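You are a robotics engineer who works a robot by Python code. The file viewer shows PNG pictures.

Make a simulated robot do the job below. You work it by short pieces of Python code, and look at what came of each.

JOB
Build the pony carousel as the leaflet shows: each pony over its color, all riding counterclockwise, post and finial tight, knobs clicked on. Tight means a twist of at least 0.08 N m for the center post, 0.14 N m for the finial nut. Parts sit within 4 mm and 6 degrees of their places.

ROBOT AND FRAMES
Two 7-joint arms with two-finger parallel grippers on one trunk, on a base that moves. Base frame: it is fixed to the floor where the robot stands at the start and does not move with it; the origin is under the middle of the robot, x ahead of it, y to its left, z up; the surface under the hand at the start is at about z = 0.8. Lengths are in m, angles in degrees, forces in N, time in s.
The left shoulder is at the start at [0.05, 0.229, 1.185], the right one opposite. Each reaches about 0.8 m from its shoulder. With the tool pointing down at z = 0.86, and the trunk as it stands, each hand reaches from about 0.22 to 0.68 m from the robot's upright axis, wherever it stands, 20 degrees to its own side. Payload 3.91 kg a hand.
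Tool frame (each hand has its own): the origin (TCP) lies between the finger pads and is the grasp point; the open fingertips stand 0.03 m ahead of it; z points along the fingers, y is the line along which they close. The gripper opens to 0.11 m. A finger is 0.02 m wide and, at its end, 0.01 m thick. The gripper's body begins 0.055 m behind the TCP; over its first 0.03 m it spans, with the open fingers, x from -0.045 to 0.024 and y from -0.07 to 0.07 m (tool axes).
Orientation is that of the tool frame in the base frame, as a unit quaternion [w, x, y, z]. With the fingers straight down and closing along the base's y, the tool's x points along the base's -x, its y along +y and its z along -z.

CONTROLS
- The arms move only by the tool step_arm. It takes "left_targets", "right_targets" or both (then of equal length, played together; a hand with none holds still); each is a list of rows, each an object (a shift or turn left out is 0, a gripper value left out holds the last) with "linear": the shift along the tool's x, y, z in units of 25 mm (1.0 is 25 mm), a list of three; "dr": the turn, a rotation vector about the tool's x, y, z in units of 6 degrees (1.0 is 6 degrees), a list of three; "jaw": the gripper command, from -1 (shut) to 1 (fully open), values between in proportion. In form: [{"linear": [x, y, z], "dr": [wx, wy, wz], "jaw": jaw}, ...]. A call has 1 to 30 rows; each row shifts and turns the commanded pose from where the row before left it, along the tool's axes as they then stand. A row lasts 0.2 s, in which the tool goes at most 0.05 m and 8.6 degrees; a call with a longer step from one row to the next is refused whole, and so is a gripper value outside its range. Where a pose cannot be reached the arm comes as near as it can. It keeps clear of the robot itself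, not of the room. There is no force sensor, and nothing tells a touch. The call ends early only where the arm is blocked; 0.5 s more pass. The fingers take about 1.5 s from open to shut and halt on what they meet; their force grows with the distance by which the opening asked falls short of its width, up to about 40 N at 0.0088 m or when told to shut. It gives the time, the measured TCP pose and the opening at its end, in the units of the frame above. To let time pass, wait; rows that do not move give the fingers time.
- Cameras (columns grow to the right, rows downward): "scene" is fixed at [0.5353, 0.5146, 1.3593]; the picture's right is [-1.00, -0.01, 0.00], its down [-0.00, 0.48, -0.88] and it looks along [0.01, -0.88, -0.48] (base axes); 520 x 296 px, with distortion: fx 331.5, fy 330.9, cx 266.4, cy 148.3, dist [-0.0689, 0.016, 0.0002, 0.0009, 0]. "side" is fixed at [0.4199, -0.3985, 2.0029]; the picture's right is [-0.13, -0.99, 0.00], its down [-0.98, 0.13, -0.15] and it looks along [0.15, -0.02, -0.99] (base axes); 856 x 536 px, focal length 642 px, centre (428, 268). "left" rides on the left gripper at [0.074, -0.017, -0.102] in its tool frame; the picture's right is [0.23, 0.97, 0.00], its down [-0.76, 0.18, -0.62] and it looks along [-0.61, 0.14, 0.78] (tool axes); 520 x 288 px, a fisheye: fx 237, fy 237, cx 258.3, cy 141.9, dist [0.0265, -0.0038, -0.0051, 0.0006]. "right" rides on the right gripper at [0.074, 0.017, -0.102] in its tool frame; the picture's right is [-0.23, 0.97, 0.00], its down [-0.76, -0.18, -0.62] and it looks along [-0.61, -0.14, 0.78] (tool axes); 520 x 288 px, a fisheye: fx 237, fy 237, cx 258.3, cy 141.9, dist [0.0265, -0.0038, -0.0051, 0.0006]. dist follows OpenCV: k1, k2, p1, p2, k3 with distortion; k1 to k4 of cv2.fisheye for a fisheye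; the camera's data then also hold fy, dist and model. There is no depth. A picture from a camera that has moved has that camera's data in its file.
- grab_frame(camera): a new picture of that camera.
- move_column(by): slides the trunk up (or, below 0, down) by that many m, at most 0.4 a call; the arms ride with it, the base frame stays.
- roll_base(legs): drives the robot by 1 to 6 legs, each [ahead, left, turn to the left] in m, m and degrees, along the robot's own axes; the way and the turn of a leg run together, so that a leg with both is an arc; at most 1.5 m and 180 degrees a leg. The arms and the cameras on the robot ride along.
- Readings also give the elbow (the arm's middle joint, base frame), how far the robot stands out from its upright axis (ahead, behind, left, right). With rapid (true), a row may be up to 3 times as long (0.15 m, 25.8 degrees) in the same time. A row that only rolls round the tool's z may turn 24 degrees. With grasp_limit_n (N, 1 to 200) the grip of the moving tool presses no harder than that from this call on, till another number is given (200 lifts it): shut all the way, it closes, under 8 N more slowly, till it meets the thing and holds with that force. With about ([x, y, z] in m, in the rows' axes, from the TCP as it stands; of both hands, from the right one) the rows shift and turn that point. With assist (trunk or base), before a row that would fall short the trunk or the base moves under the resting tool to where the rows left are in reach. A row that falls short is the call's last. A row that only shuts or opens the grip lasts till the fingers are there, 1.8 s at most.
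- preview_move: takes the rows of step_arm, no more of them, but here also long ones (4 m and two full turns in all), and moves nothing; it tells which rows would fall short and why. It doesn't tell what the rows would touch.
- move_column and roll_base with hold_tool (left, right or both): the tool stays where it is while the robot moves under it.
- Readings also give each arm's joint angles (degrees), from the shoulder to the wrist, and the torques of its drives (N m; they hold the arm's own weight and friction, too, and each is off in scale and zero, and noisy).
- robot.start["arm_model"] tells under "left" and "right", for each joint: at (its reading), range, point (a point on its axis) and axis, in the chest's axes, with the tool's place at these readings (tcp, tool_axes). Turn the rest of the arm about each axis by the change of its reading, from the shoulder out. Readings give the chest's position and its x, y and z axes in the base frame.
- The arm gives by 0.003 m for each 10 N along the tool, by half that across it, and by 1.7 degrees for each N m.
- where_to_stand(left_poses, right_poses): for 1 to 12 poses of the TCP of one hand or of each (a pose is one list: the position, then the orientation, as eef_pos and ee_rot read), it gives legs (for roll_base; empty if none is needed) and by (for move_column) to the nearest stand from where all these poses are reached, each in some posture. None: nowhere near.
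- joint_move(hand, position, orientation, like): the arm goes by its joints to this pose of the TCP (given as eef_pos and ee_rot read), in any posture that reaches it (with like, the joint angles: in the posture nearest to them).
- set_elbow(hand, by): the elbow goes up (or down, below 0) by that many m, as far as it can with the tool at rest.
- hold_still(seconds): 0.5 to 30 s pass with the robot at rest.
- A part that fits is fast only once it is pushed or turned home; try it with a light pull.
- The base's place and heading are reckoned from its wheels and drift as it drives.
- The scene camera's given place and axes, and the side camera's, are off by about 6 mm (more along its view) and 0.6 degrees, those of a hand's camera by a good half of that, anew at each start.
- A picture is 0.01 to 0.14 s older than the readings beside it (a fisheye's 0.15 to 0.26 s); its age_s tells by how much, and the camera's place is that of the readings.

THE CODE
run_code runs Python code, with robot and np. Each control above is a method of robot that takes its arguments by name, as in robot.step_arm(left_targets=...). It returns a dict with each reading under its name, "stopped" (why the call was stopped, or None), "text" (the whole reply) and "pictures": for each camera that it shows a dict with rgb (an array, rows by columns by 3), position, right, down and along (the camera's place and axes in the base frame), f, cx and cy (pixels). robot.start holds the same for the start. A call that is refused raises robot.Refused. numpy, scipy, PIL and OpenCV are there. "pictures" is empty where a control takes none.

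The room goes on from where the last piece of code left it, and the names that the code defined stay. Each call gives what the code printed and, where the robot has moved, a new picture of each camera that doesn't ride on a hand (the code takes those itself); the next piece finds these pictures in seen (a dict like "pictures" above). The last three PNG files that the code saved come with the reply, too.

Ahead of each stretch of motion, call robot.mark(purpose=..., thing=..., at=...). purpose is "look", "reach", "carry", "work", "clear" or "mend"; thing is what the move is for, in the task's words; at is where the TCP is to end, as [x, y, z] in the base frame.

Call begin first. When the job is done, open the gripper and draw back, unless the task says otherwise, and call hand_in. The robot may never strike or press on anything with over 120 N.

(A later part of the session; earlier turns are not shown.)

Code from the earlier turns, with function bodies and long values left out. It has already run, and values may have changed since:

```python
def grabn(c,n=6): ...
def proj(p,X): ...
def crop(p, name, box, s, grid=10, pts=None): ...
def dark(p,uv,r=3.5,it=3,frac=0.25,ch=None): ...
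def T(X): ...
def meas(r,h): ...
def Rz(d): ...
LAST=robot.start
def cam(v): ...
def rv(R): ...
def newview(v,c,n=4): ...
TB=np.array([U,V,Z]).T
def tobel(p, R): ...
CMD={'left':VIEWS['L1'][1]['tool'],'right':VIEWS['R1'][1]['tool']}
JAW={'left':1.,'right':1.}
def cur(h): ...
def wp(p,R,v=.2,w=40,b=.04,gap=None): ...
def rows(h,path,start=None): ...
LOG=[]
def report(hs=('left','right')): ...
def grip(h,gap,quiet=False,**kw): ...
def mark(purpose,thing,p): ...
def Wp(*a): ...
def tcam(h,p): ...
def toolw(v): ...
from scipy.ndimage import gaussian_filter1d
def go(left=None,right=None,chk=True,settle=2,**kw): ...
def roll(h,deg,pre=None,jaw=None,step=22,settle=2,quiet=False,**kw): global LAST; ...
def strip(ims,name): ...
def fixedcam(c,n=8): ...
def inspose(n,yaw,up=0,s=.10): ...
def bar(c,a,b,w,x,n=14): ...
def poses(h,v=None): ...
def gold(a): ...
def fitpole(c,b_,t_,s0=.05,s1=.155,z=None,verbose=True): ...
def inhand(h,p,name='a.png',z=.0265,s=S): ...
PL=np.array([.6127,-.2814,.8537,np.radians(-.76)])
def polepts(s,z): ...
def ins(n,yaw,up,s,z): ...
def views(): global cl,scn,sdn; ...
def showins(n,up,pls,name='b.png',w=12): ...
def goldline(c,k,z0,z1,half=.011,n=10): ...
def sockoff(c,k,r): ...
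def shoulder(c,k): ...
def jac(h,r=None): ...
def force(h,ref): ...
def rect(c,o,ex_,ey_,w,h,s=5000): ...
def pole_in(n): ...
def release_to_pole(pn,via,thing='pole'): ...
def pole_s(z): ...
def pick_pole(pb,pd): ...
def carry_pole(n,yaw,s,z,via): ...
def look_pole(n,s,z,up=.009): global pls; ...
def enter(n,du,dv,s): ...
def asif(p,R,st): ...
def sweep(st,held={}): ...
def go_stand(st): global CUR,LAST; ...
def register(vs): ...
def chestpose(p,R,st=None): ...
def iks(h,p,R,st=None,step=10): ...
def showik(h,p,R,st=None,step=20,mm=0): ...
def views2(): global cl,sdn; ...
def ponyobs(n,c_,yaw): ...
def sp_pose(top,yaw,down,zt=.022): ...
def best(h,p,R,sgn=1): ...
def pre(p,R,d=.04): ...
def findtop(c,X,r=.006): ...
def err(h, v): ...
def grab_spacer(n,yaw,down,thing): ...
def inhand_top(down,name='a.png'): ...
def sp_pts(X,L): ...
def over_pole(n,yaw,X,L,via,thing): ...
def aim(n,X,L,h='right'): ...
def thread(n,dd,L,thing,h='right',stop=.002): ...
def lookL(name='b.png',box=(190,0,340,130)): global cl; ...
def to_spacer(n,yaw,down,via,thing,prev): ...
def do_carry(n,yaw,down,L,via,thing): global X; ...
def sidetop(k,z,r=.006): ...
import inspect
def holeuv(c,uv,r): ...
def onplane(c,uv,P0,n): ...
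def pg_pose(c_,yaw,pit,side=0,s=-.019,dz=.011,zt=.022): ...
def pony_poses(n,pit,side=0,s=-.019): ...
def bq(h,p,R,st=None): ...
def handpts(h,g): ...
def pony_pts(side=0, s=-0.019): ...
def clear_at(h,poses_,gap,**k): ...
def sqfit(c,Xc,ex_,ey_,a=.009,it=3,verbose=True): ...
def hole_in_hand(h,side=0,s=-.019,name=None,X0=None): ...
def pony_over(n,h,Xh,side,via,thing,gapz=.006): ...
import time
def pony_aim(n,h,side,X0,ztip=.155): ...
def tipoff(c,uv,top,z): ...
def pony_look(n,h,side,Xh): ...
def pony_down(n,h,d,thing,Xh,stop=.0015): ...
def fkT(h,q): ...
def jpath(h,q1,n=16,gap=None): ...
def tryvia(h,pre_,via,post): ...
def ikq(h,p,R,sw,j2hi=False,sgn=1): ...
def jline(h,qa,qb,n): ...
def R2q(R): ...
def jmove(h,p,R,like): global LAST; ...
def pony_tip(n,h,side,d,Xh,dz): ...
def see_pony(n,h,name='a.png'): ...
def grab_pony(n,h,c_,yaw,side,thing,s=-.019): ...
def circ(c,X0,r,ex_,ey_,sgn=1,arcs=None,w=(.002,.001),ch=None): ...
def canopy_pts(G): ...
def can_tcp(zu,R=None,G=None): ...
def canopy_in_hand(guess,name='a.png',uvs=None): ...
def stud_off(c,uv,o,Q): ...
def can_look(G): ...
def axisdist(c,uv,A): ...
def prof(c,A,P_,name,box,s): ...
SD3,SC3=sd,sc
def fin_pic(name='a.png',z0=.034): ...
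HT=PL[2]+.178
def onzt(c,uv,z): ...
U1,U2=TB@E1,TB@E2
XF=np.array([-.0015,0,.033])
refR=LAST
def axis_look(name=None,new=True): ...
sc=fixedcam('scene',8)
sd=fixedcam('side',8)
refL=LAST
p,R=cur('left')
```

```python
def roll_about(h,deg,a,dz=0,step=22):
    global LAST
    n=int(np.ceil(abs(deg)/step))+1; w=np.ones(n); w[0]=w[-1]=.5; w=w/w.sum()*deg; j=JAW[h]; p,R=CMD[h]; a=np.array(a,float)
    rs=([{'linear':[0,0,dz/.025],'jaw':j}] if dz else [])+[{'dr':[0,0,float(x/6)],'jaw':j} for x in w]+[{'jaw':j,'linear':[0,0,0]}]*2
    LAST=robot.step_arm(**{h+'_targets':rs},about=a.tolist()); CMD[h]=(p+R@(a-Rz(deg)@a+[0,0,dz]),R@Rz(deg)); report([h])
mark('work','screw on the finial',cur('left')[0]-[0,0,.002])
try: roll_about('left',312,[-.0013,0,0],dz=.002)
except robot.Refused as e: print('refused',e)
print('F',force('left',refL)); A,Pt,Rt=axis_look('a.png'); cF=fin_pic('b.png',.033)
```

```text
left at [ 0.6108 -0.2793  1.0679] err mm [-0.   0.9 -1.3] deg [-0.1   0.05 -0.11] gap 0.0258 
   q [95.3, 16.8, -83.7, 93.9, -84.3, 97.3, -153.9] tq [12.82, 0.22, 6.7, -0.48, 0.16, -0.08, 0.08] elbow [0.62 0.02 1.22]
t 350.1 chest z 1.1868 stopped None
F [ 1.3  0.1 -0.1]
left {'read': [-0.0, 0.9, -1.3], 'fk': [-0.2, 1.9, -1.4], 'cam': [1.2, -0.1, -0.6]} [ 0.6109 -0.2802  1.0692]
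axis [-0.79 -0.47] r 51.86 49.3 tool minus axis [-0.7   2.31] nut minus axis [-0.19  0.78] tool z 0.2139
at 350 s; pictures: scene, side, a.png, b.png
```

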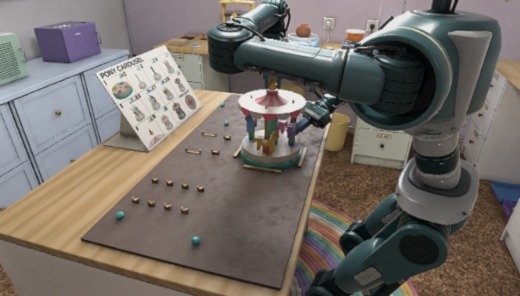

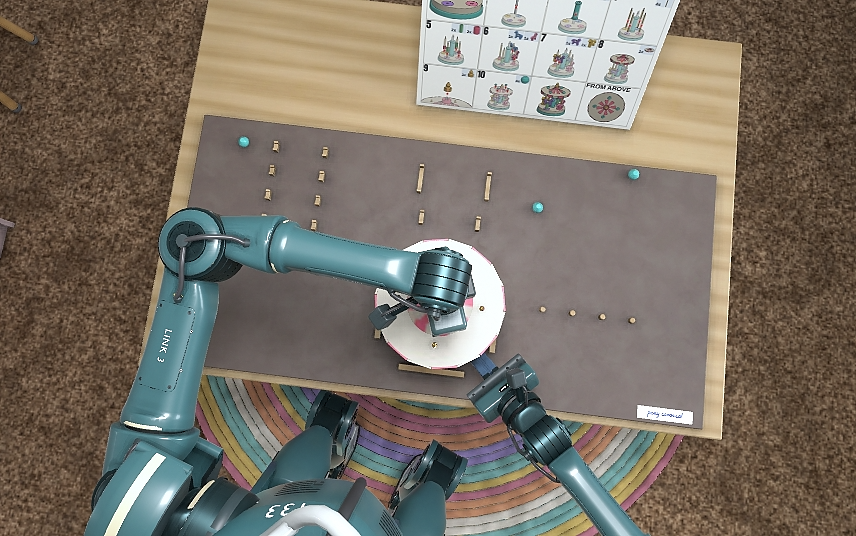

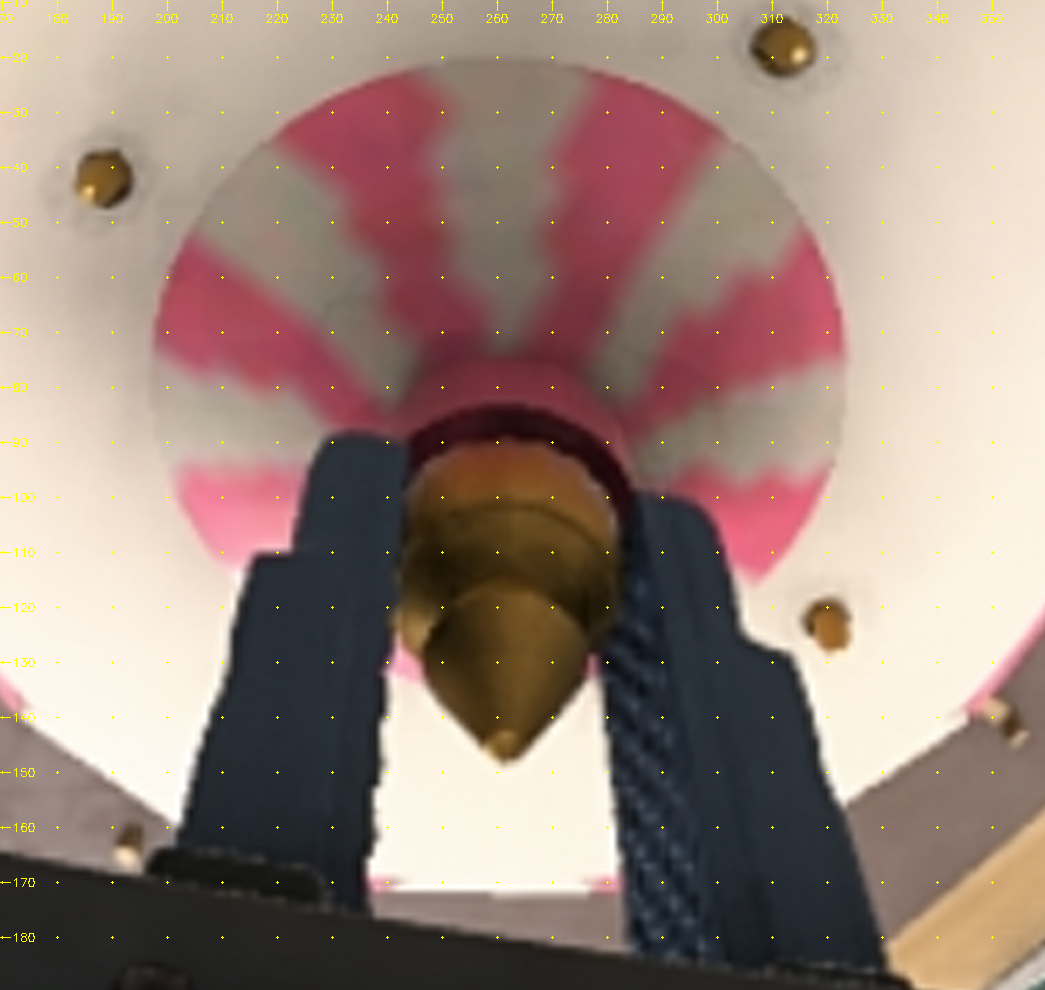

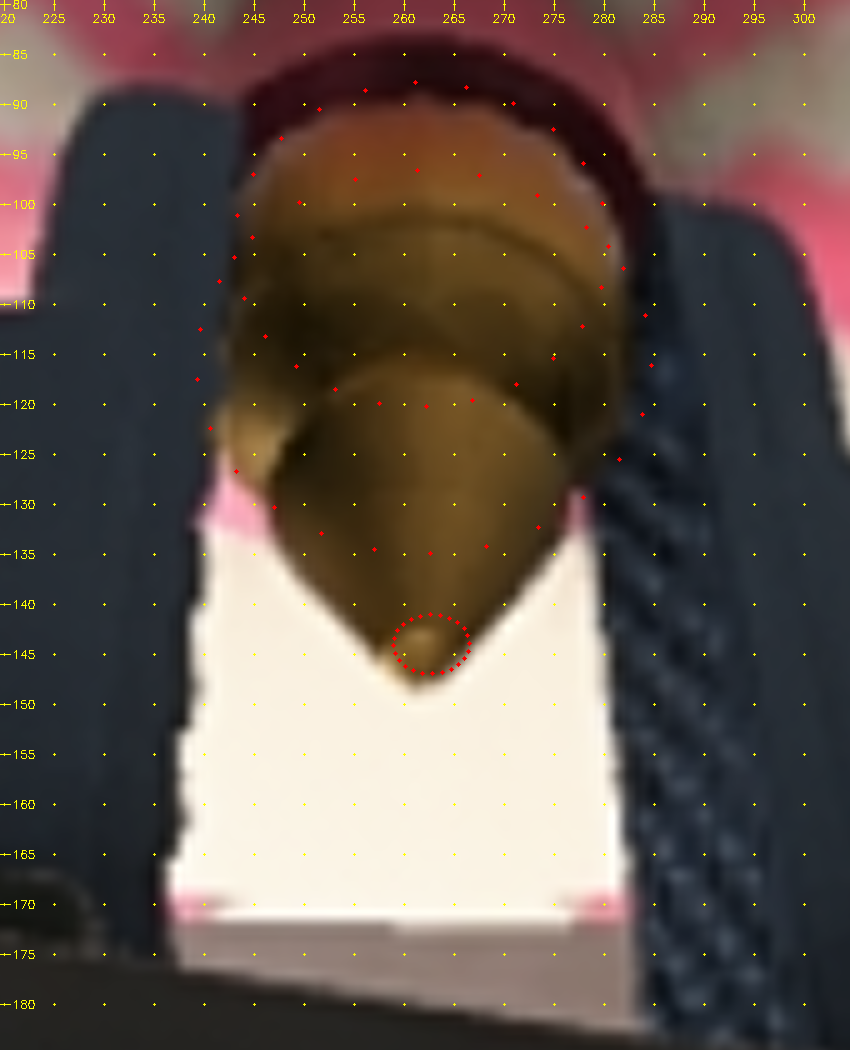

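```python
def nutpix(name=None):
    c=tcam('left',grabn('left',4)); g=c['rgb'].astype(float)
    col=g[70:160,259:264].mean(1); d=np.linalg.norm(np.gradient(gaussian_filter1d(col,.6,axis=0),axis=0),axis=1); out=[]
    for a,b_ in((8,17),(17,25),(74,84)):
        j=a+d[a:b_].argmax(); w_=np.clip(d[j-2:j+3]-.4*d[j],0,None); out.append(round(70+j+(w_*np.arange(-2,3)).sum()/w_.sum(),2))
    print('hub edge, nut edge, nut tip rows',out)
    if name: crop(c,name,(220,65,305,160),10,5)
    return out
nutpix()
def rewind(d=(0,0,0),lim=20,deg=312):
    grip('left',.036,quiet=True); a=nutpix(); roll('left',-deg,pre=d,settle=1,quiet=True); grip('left',0,quiet=True,grasp_limit_n=lim); time.sleep(.3); print('gap',LAST['left_finger_gap'],'q7',LAST['left_joint angles'][6]); nutpix()
rewind((.0006,-.0016,0)); ref1=LAST; A,Pt,Rt=axis_look('a.png')
```

```text
hub edge, nut edge, nut tip rows [np.float64(83.15), np.float64(89.73), np.float64(147.9)]
hub edge, nut edge, nut tip rows [np.float64(83.56), np.float64(89.92), np.float64(148.21)]
gap 0.0258 q7 155.1
hub edge, nut edge, nut tip rows [np.float64(86.72), np.float64(86.71), np.float64(144.8)]
left {'read': [0.4, 2.3, -1.4], 'fk': [-0.1, 1.0, 0.3], 'cam': [1.1, 0.5, -1.2]} [ 0.6115 -0.2818  1.0692]
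axis [-0.35  1.02] r 51.78 51.8 tool minus axis [-0.32  0.4 ] nut minus axis [-1.05 -1.14] tool z 0.2139
at 355 s; pictures: scene, side, a.png
```

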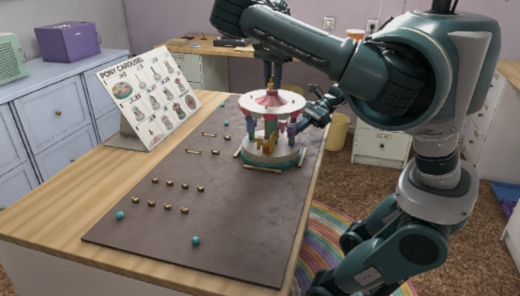

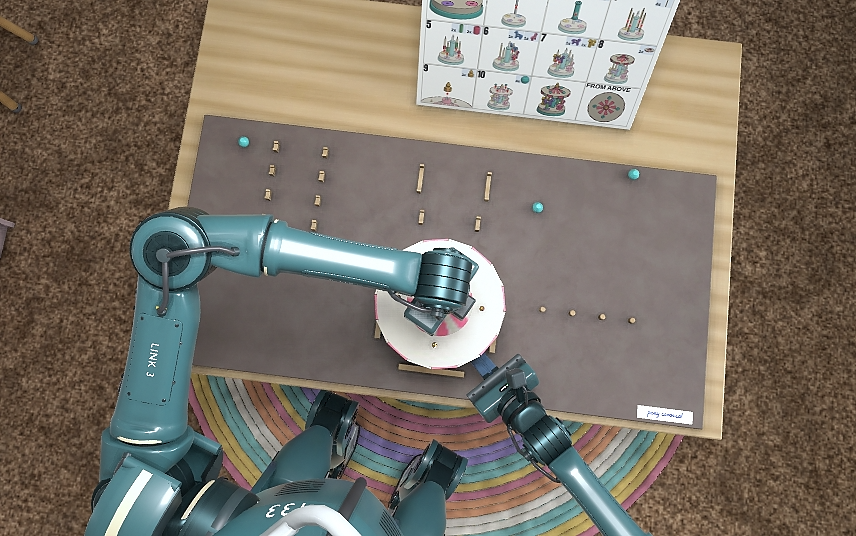

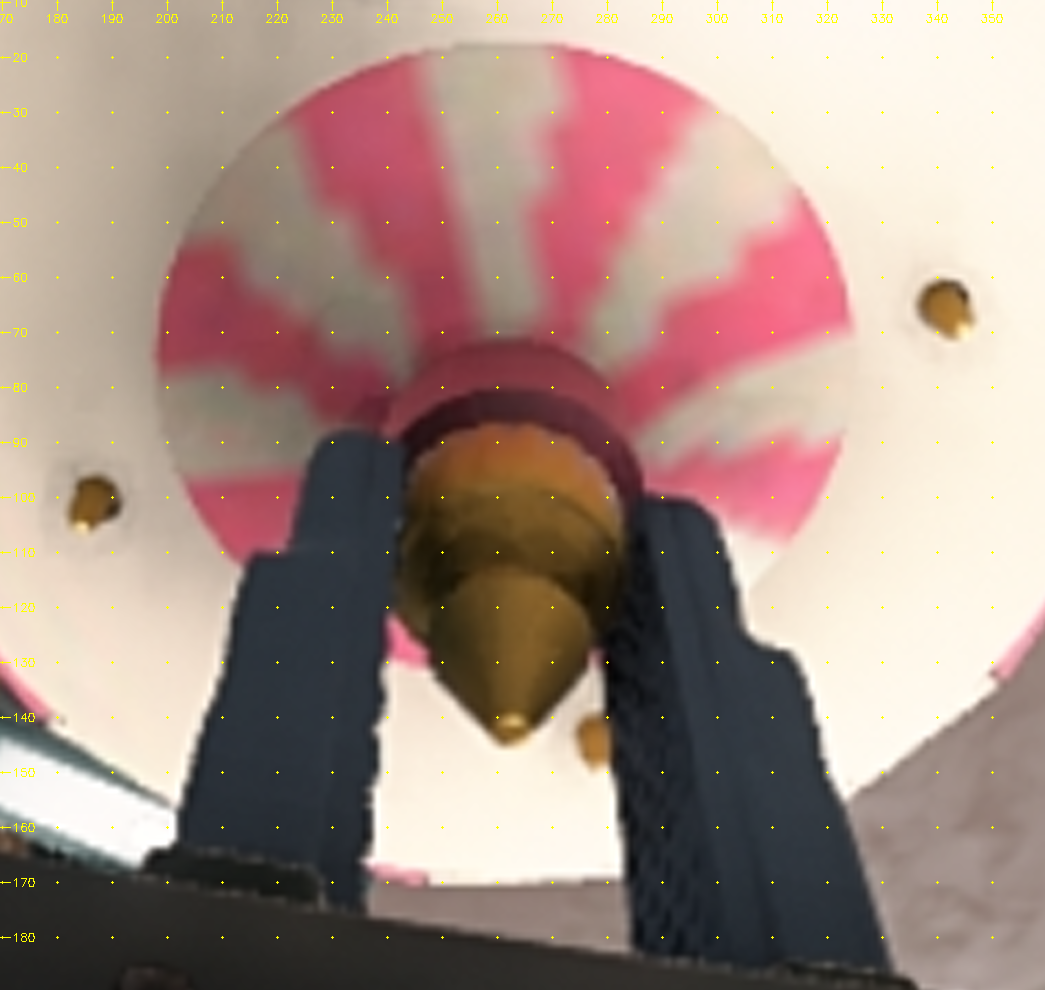

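```python
def stroke(deg,dz=0,dr=0,step=22):
    global LAST
    n=int(np.ceil(abs(deg)/step))+1; w=np.ones(n); w[0]=w[-1]=.5; w=w/w.sum()*deg; j=JAW['left']; p,R=CMD['left']
    rs=([{'linear':[0,0,dz/.025],'jaw':j}] if dz else [])+[{'dr':[0,0,float(x/6)],'jaw':j} for x in w]+[{'jaw':j,'linear':[0,0,0]}]; kw={}
    if dr:
        pr,Rr=cur('right'); kw['right_targets']=rows('right',[(pr-[0,0,dr],Rr,JAW['right'])]*len(rs)); CMD['right']=tobel(pr-[0,0,dr],Rr)
    LAST=robot.step_arm(left_targets=rs,**kw); CMD['left']=(p+R@[0,0,dz],R@Rz(deg))
    lag=np.degrees(rv(meas(LAST,'left')[1].T@CMD['left'][1])); print('q7',LAST['left_joint angles'][6],'tq7',LAST['left_joint torques'][6],'lag',lag.round(2),'gap',LAST['left_finger_gap'],'stopped',LAST['stopped'],'F',force('left',refL))
    return LAST['left_joint torques'][6]
def base_turn():
    sd=fixedcam('side',4); o=[]
    for u in((433.7,344.2),(481.3,308.1)): o.append((dark(sd,u,r=4.5)-dark(SD3,u,r=4.5)).round(2).tolist())
    print('tips moved px',o)
def nutpix(name=None):
    c=tcam('left',grabn('left',4)); g=c['rgb'].astype(float)
    col=g[70:160,259:264].mean(1); d=np.gradient(gaussian_filter1d(col,.6,axis=0),axis=0).mean(1); out=[]
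    for a,b_,s in((6,17,-1),(13,25,1),(70,84,1)):
        j=a+(s*d)[a:b_].argmax(); w_=np.clip(s*d[j-2:j+3]-.4*s*d[j],0,None); out.append(float(round(70+j+(w_*np.arange(-2,3)).sum()/w_.sum(),2)))
    print('hub edge, nut edge, nut tip rows',out,'tip-hub',round(out[2]-out[0],2))
    if name: crop(c,name,(220,65,305,160),10,5)
    return out
nutpix(); t7=stroke(156,dz=.0008,dr=.002); base_turn()
if abs(t7)<.13: t7=stroke(156); base_turn()
time.sleep(.3); nutpix('b.png'); print('right F',force('right',refR)); A,Pt,Rt=axis_look('a.png')
```

```text
hub edge, nut edge, nut tip rows [80.31, 86.6, 144.82] tip-hub 64.51
q7 1.1 tq7 0.01 lag [-0.07  0.09 -0.34] gap 0.0257 stopped None F [0.6 0.9 2.3]
tips moved px [[-0.17, -0.12], [-0.03, -0.1]]
q7 -153.8 tq7 0.0 lag [-0.01  0.16  0.05] gap 0.0257 stopped None F [ 1.  -0.2 -0.1]
tips moved px [[-0.03, 0.05], [-0.21, -0.04]]
hub edge, nut edge, nut tip rows [80.47, 86.0, 144.15] tip-hub 63.68
right F [2.3 0.6 6.2]
left {'read': [0.9, 0.9, -0.1], 'fk': [1.4, 1.5, 0.1], 'cam': [1.9, -0.1, -0.2]} [ 0.6115 -0.2818  1.0684]
axis [-0.13  0.08] r 52.12 39.9 tool minus axis [0.1  0.18] nut minus axis [ 0.66 -1.32] tool z 0.2132
at 360 s; pictures: scene, side, b.png, a.png
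```

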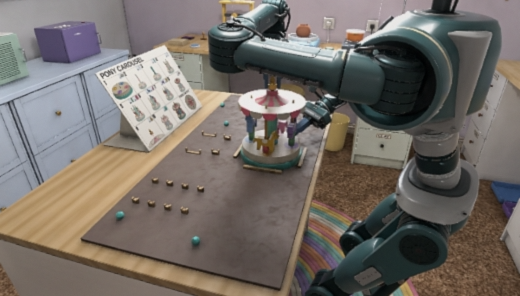

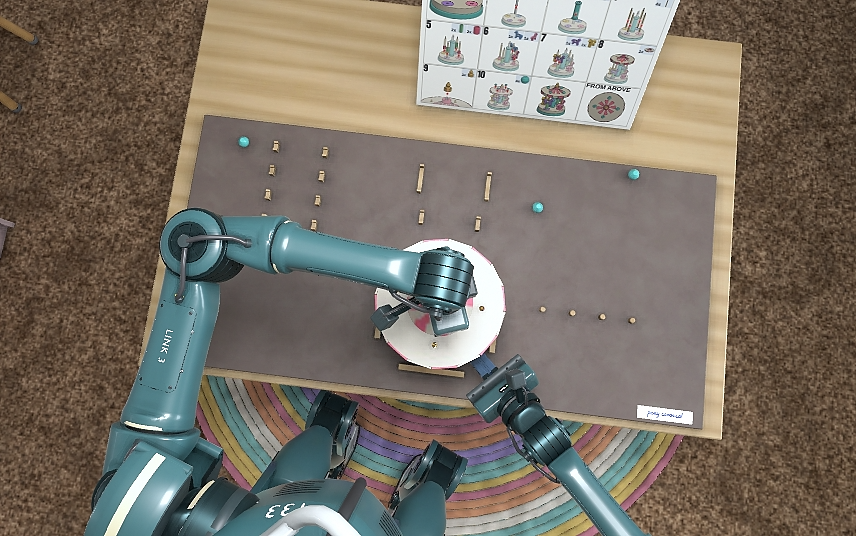

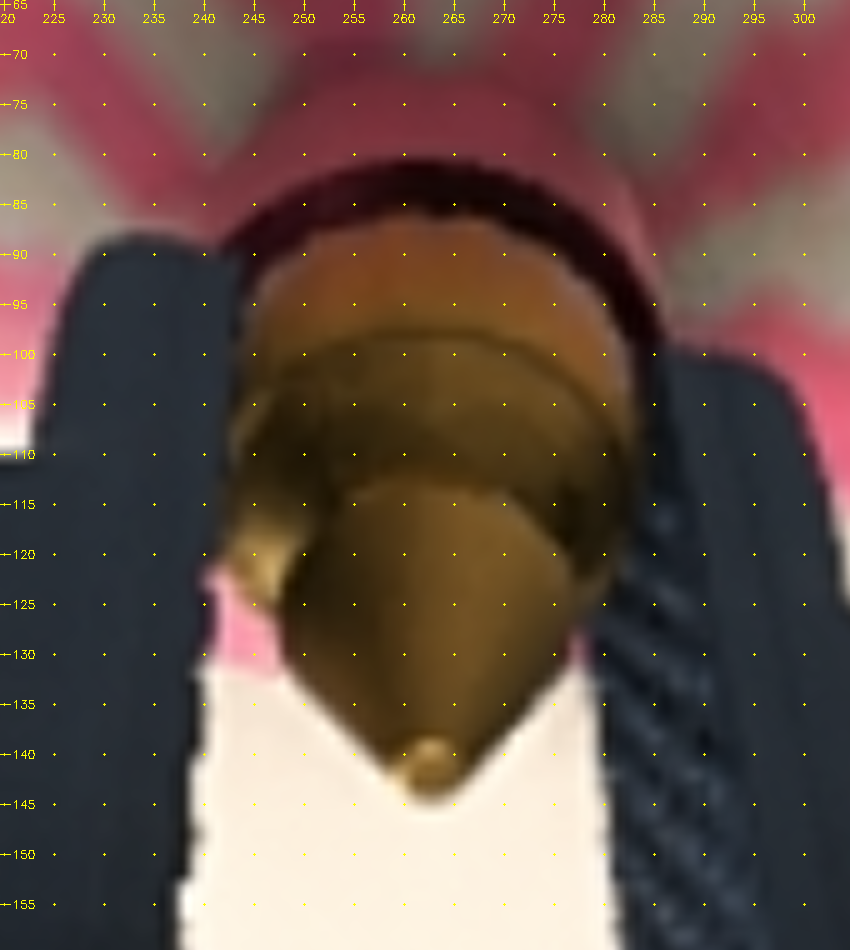

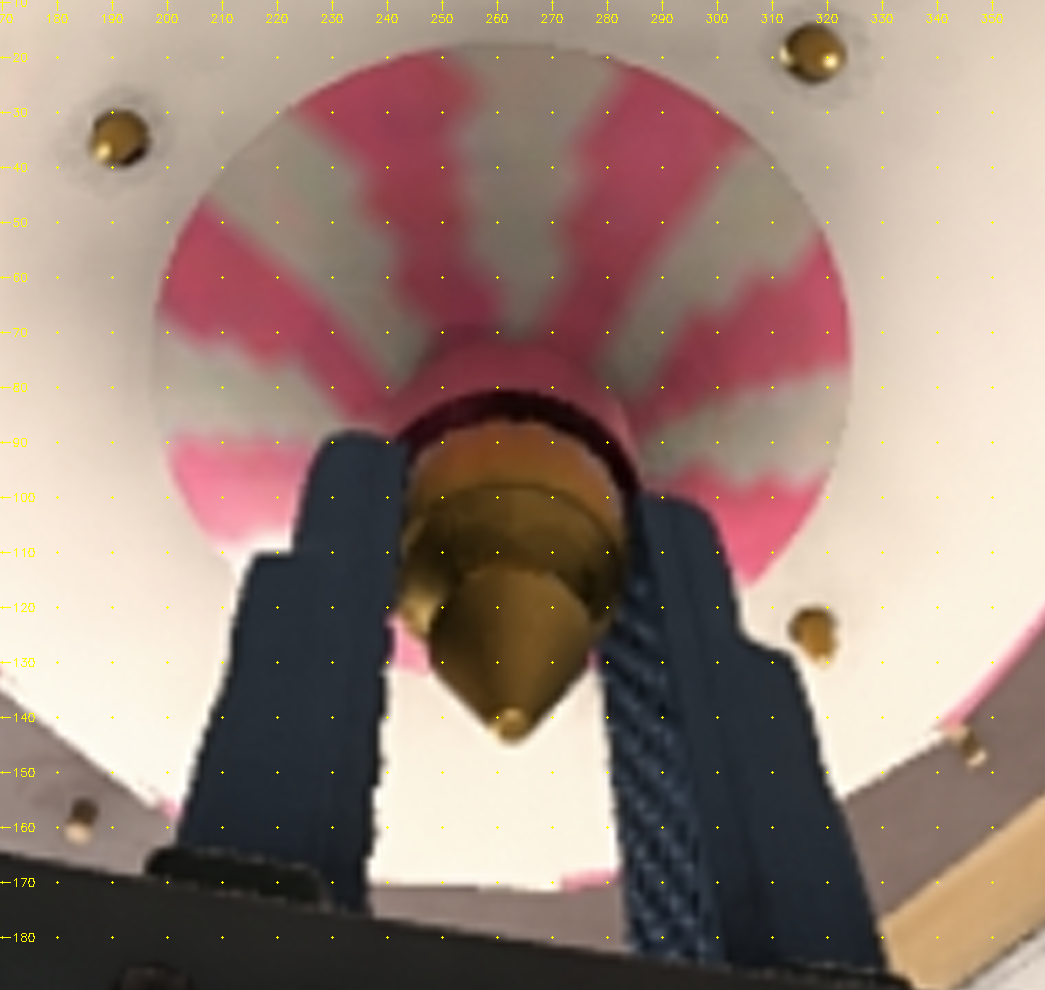

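```python
rewind(); t7=stroke(156,dz=.0005); base_turn(); nutpix()
if abs(t7)<.13: t7=stroke(156); base_turn(); nutpix('b.png')
print('right F',force('right',refR))
```

```text
hub edge, nut edge, nut tip rows [81.01, 86.58, 144.24] tip-hub 63.23
gap 0.0259 q7 155.2
hub edge, nut edge, nut tip rows [80.53, 86.76, 144.42] tip-hub 63.89
q7 1.1 tq7 -0.04 lag [-0.13  0.19 -0.34] gap 0.0255 stopped None F [0.4 2.4 2.3]
tips moved px [[-0.29, -0.08], [-0.1, -0.12]]
hub edge, nut edge, nut tip rows [80.12, 88.2, 144.89] tip-hub 64.77
q7 -154.2 tq7 -0.02 lag [ 0.08 -0.08 -0.43] gap 0.0255 stopped None F [ 1.1  0.7 -0.1]
tips moved px [[0.05, 0.08], [-0.09, -0.12]]
hub edge, nut edge, nut tip rows [81.47, 86.88, 144.73] tip-hub 63.26
right F [ 1.2 -0.3  6.6]
at 369 s; pictures: scene, side, b.png
```

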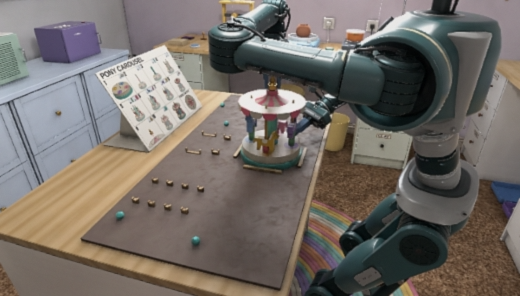

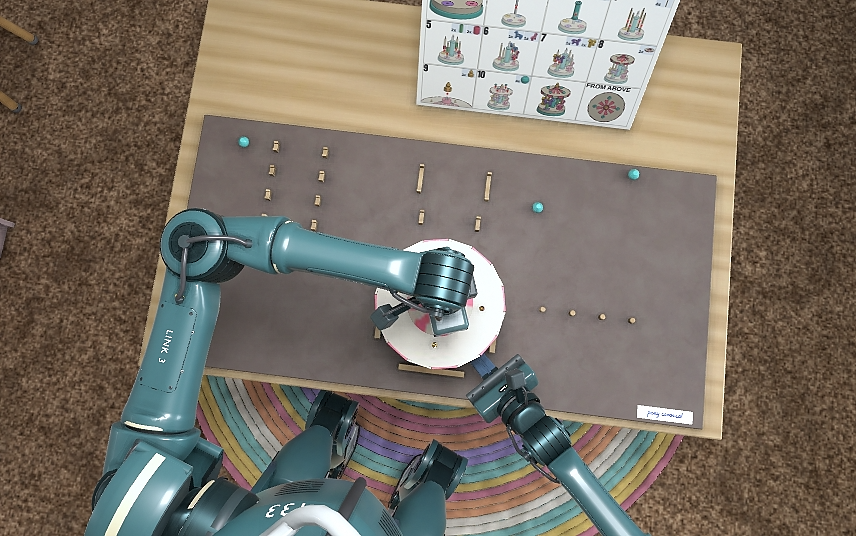

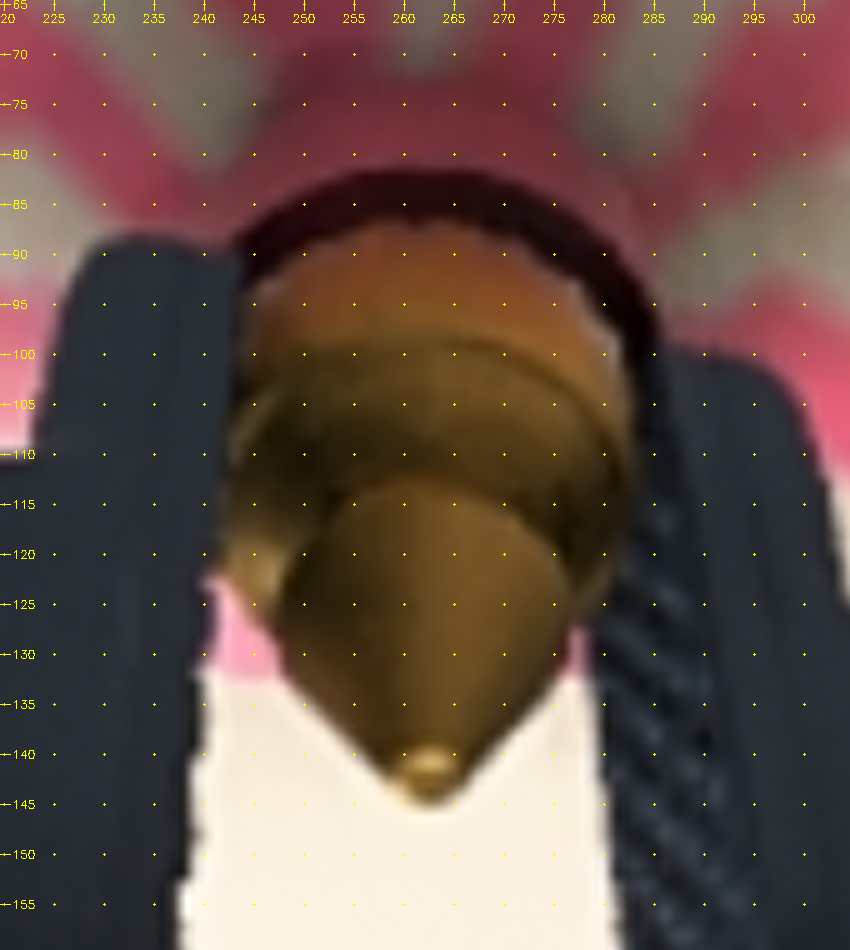

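```python
A,Pt,Rt=axis_look()
sc=fixedcam('scene',12); crop(sc,'a.png',(255,66,290,100),26,5,pts=proj(sc,Wp(*[PL[:3]+[0,0,z] for z in(.178,.178+.0415)])))
c=tcam('left',grabn('left',6)); crop(c,'b.png',(236,70,290,125),18,5)
print([ (l[1]['time'],l[1]['left_joint angles'][6],l[1]['left_joint torques'][6]) for l in LOG[-16:]])
print([ (l[1]['time'],l[1]['right_joint angles'][6],l[1]['right_joint torques'][6],l[1]['right_finger_gap']) for l in LOG if abs(l[1]['right_joint angles'][6])>140])
```

```text
left {'read': [-0.3, 2.0, -0.2], 'fk': [2.3, 2.2, -0.1], 'cam': [0.6, 1.0, -0.3]} [ 0.6115 -0.2818  1.0679]
axis [-1.14  0.87] r 52.06 37.4 tool minus axis [-0.11  0.45] nut minus axis [ 0.41 -0.93] tool z 0.2127
[(326.8, -77.2, 0.07), (328.1, -78.0, 0.07), (328.7, -77.7, 0.06), (333.6, 17.9, 0.07), (335.1, 19.4, 0.07), (336.4, 19.4, 0.05), (341.1, 153.3, 0.02), (343.6, 153.8, 0.03), (345.1, 154.4, 0.04), (346.2, 154.4, 0.01), (350.7, -153.8, 0.05), (354.5, 155.3, 0.04), (355.4, 155.1, 0.02), (360.4, -153.8, 0.06), (364.2, 155.7, 0.06), (364.9, 155.2, -0.01)]
[(7.1, -152.7, 0.01, 0.1103), (8.4, -152.7, 0.02, 0.1103), (9.4, -152.7, 0.01, 0.1103), (13.3, -149.3, 0.07, 0.0397), (15.2, -147.0, 0.07, 0.0299), (15.9, -147.0, 0.0, 0.0146), (16.7, -147.0, 0.02, 0.0146), (18.3, -147.0, 0.01, 0.0146), (19.1, -147.0, -0.01, 0.0146), (20.9, -146.9, 0.06, 0.0146), (25.7, 155.4, 0.05, 0.015), (27.1, 155.6, 0.05, 0.027), (30.7, -153.8, -0.02, 0.027), (32.4, -153.5, -0.03, 0.0155), (36.9, 156.2, 0.02, 0.0155), (37.4, 155.9, -0.04, 0.0264), (41.2, -154.1, 0.08, 0.0264), (42.9, -153.8, 0.06, 0.0156), (47.0, 155.7, 0.03, 0.0156), (47.6, 155.7, -0.04, 0.0267), (51.2, -154.0, -0.01, 0.0267), (52.7, -153.8, -0.05, 0.0156), (57.4, 155.7, 0.06, 0.0153), (57.9, 155.9, -0.02, 0.0302), (61.7, -154.5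, 0.05, 0.0302), (63.6, -154.0, 0.04, 0.0156), (67.6, 155.7, 0.02, 0.0155), (68.2, 155.8, 0.0, 0.0309), (72.0, -154.6, -0.02, 0.0309), (73.1, -154.0, 0.03, 0.015), (76.8, 155.8, 0.17, 0.015), (77.3, 156.0, 0.04, 0.0302)]
at 369 s; pictures: a.png, b.png
```

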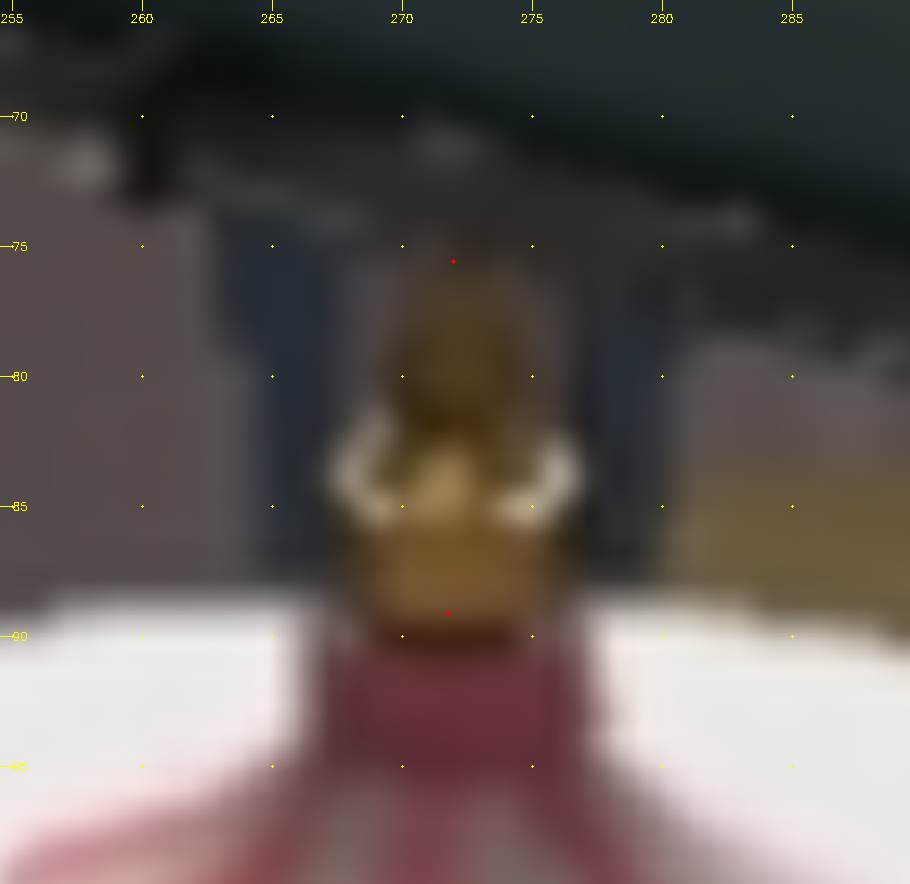

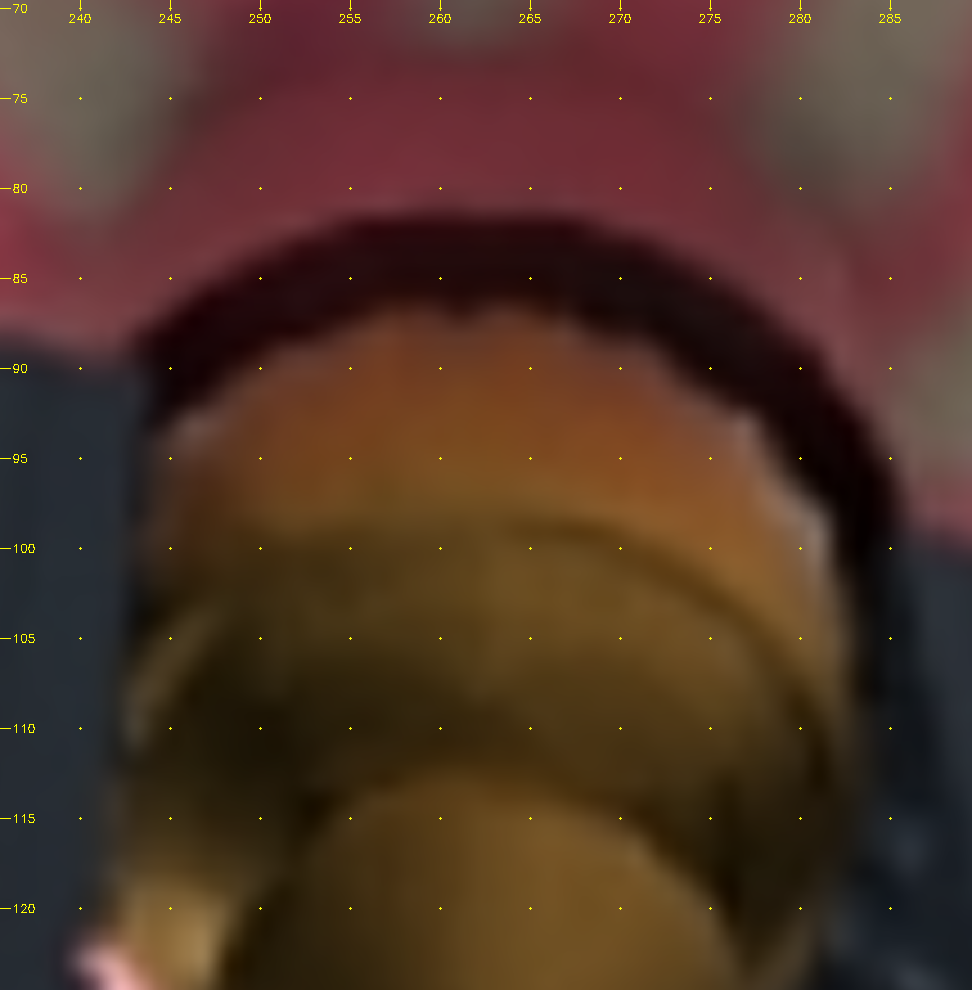

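```python
src=inspect.getsource(stroke).replace("+[{'jaw':j,'linear':[0,0,0]}]; kw","+[{'jaw':j,'linear':[0,0,0]}]*settle; kw").replace("step=22)","step=22,settle=1)"); exec(src)
SCa=sc
rewind(); t7=stroke(156,dz=.0005); base_turn()
if t7>-.11: t7=stroke(156,settle=2); base_turn()
nutpix('b.png'); A,Pt,Rt=axis_look(); print('right F',force('right',refR))
sc=fixedcam('scene',12); strip([crop(x,None,(258,72,286,98),22,5) for x in(SCa,sc)],'a.png')
for x in(SCa,sc): print(x['rgb'][80:95,270:274].mean(1)[:,1].round(0))
```

```text
hub edge, nut edge, nut tip rows [80.71, 86.02, 142.6] tip-hub 61.89
gap 0.0261 q7 155.5
hub edge, nut edge, nut tip rows [81.07, 86.62, 143.89] tip-hub 62.82
q7 1.0 tq7 -0.02 lag [ 0.03  0.16 -0.18] gap 0.0257 stopped None F [-1.1  2.2  2.2]
tips moved px [[-0.12, 0.02], [-0.28, 0.0]]
q7 -154.2 tq7 0.02 lag [-0.17  0.15 -0.27] gap 0.0257 stopped None F [ 1.2  0.2 -0.5]
tips moved px [[0.13, 0.1], [-0.15, 0.1]]
hub edge, nut edge, nut tip rows [81.59, 86.8, 144.86] tip-hub 63.27
left {'read': [0.9, 2.2, 0.4], 'fk': [1.1, 1.1, -0.9], 'cam': [0.4, -0.4, -0.4]} [ 0.6115 -0.2818  1.0674]
axis [-0.4   0.38] r 52.18 44.9 tool minus axis [-0.08  0.66] nut minus axis [ 0.41 -0.88] tool z 0.2122
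right F [1.4 0.2 6.1]
[ 54.  49.  51.  75.  98. 109.  84.  82.  84.  72.  36.  46.  51.  48.
  46.]
[57. 58. 58. 59. 66. 78. 78. 82. 84. 74. 44. 46. 50. 48. 45.]
at 379 s; pictures: scene, side, b.png, a.png
```

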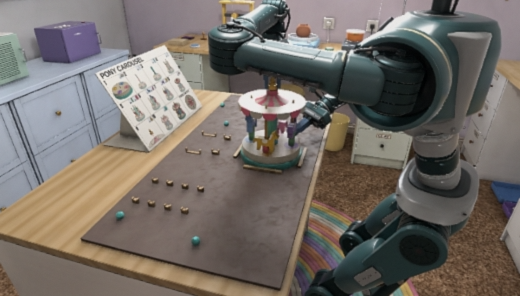

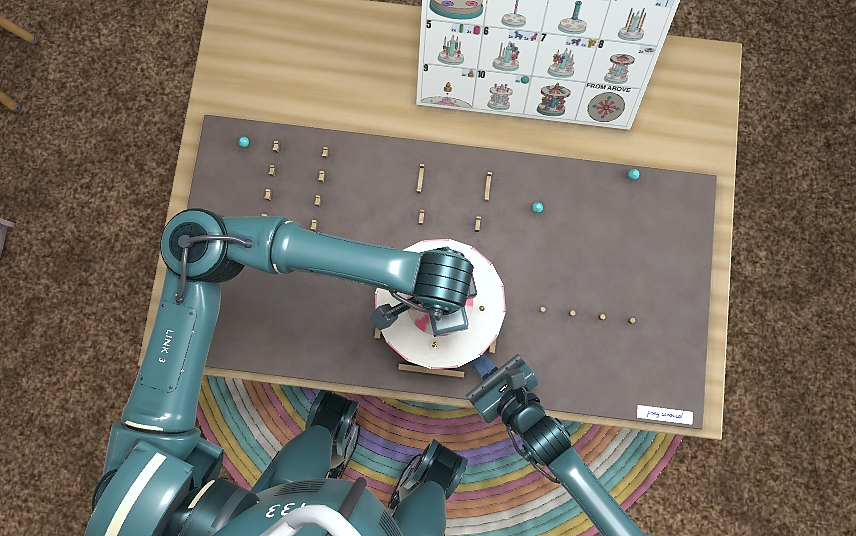

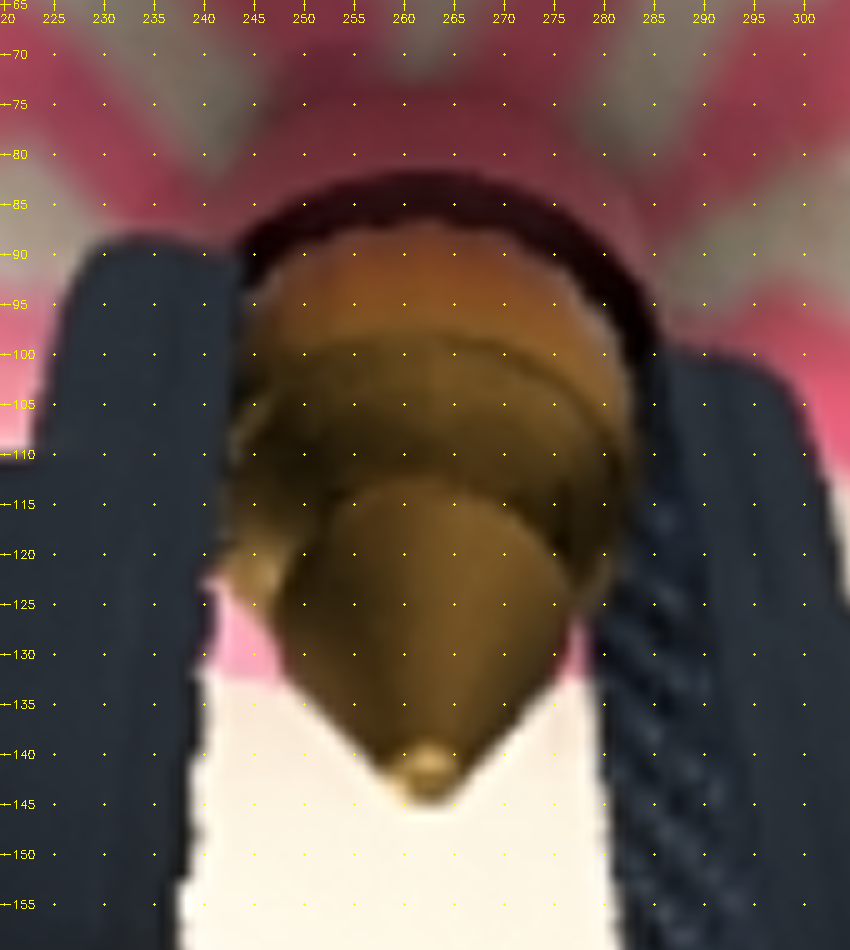

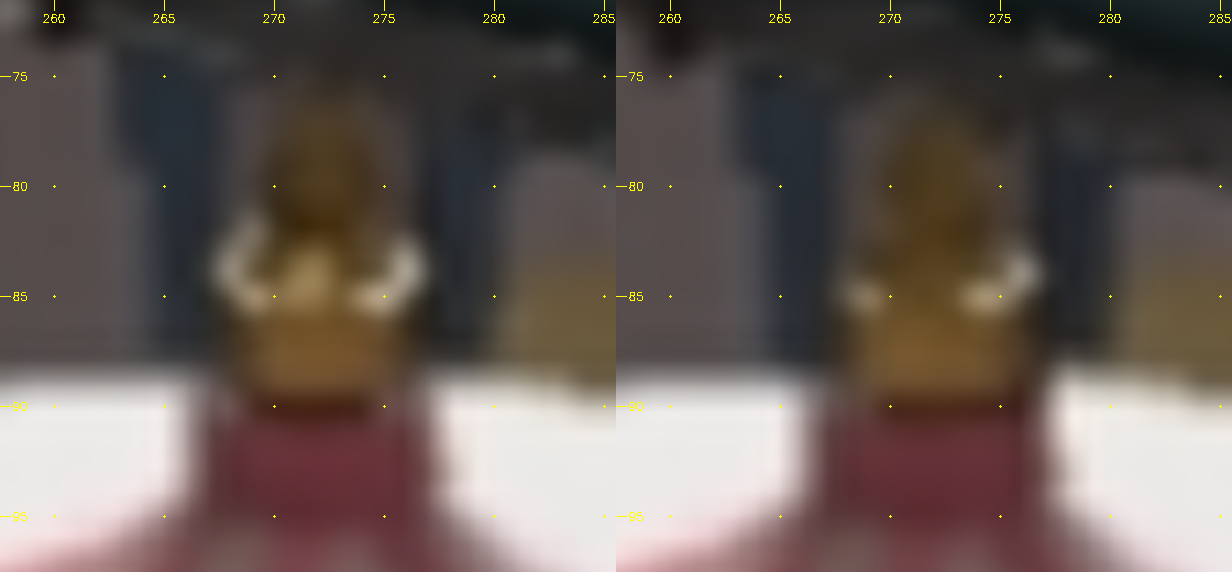

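```python
SCb=sc
rewind(); t7=stroke(156,dz=.0005); base_turn()
if t7>-.11: t7=stroke(156,settle=2); base_turn()
nutpix('b.png'); A,Pt,Rt=axis_look(); print('right F',force('right',refR))
sc=fixedcam('scene',12); strip([crop(x,None,(258,72,286,98),16,5) for x in(SCa,SCb,sc)],'a.png')
for x in(SCa,SCb,sc): print(x['rgb'][80:95,270:274].mean(1)[:,1].round(0))
```

```text
hub edge, nut edge, nut tip rows [81.36, 86.15, 142.56] tip-hub 61.2
gap 0.0254 q7 155.0
hub edge, nut edge, nut tip rows [81.47, 86.17, 143.59] tip-hub 62.12
q7 1.2 tq7 -0.01 lag [ 0.03  0.16 -0.34] gap 0.0255 stopped None F [0.3 1.5 2.6]
tips moved px [[-0.14, 0.03], [-0.07, 0.11]]
q7 -154.4 tq7 0.04 lag [-0.    0.   -0.43] gap 0.0255 stopped None F [-1.8  1.7 -0.2]
tips moved px [[0.32, -0.02], [-0.15, 0.08]]
hub edge, nut edge, nut tip rows [81.53, 86.07, 143.49] tip-hub 61.96
left {'read': [0.4, 1.4, -0.8], 'fk': [2.2, 0.3, -0.6], 'cam': [1.1, 0.2, 0.6]} [ 0.6115 -0.2818  1.0669]
axis [-0.93  0.34] r 52.04 41.6 tool minus axis [0.29 0.35] nut minus axis [ 0.79 -1.07] tool z 0.2117
right F [1.9 0.4 5.6]
[ 54.  49.  51.  75.  98. 109.  84.  82.  84.  72.  36.  46.  51.  48.
  46.]
[57. 58. 58. 59. 66. 78. 78. 82. 84. 74. 44. 46. 50. 48. 45.]
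[65. 64. 62. 59. 73. 82. 76. 74. 76. 69. 52. 48. 46. 44. 44.]
at 389 s; pictures: scene, side, b.png, a.png
```

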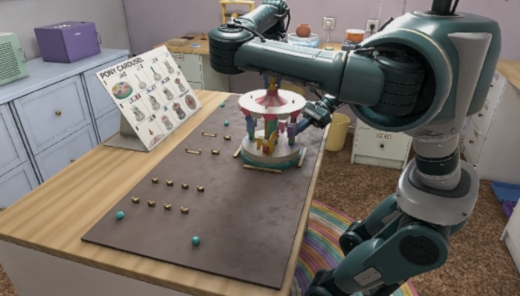

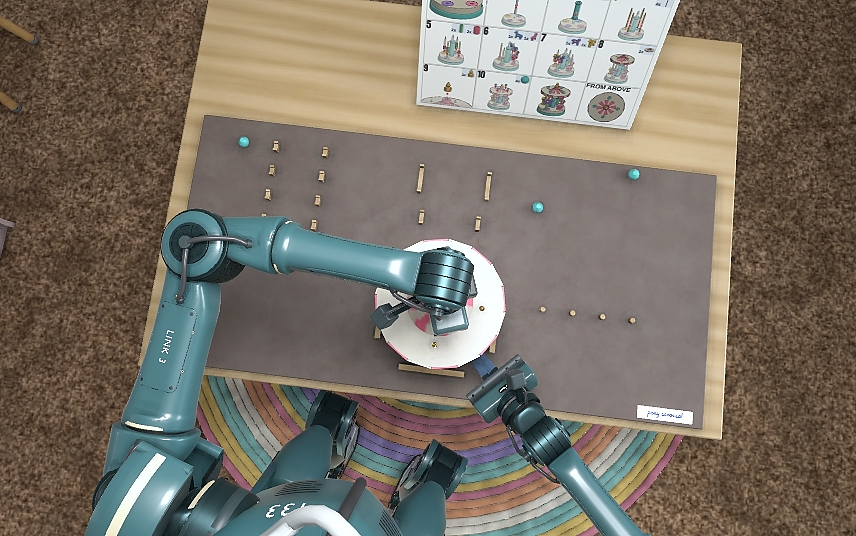

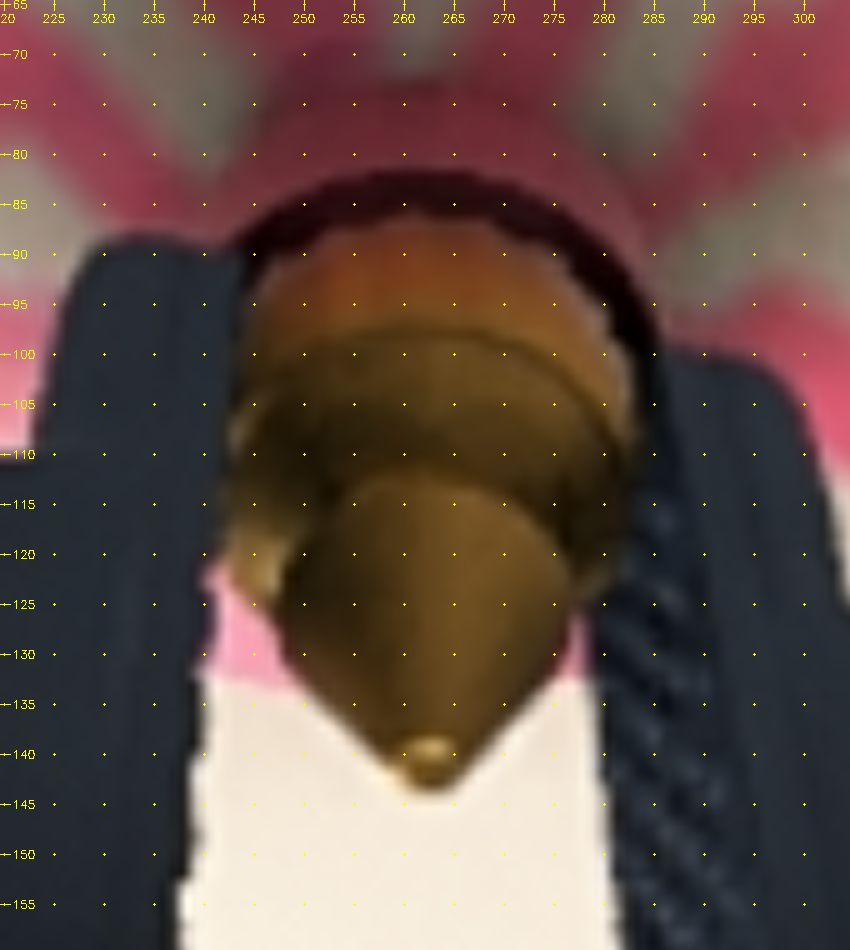

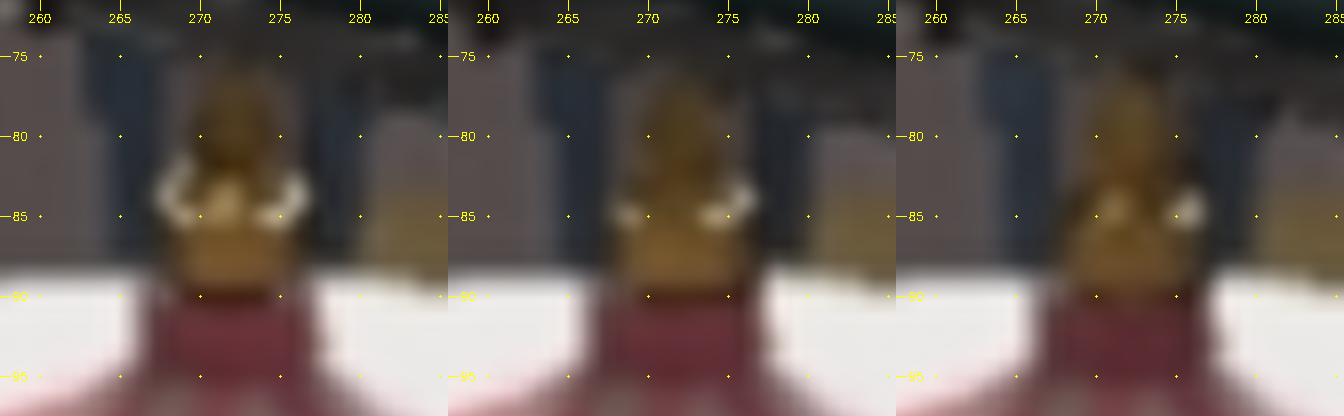

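```python
SCc=sc
rewind()
for i in range(3):
    t7=stroke(104,dz=.0003 if i==0 else 0,settle=2 if i==2 else 1); base_turn()
    if t7<-.11: break
nutpix('b.png'); print('right F',force('right',refR))
```

```text
hub edge, nut edge, nut tip rows [81.39, 85.56, 142.74] tip-hub 61.35
gap 0.0258 q7 155.3
hub edge, nut edge, nut tip rows [82.6, 87.34, 144.12] tip-hub 61.52
q7 53.0 tq7 -0.1 lag [-0.16 -0.05  0.  ] gap 0.0257 stopped None F [-0.1  1.6  0.5]
tips moved px [[0.4, -0.04], [-1.21, 0.55]]
q7 -50.1 tq7 -0.11 lag [-0.02  0.11  0.07] gap 0.0276 stopped None F [-0.5  0.7 -0.3]
tips moved px [[0.24, -0.1], [-0.07, 0.06]]
q7 -154.2 tq7 0.1 lag [ 0.15  0.17 -0.43] gap 0.0263 stopped None F [ 1.1  2.5 -0.1]
tips moved px [[0.14, 0.2], [-0.01, 0.25]]
hub edge, nut edge, nut tip rows [82.5, 86.58, 143.45] tip-hub 60.95
right F [2.5 0.7 5.8]
at 400 s; pictures: scene, side, b.png
```

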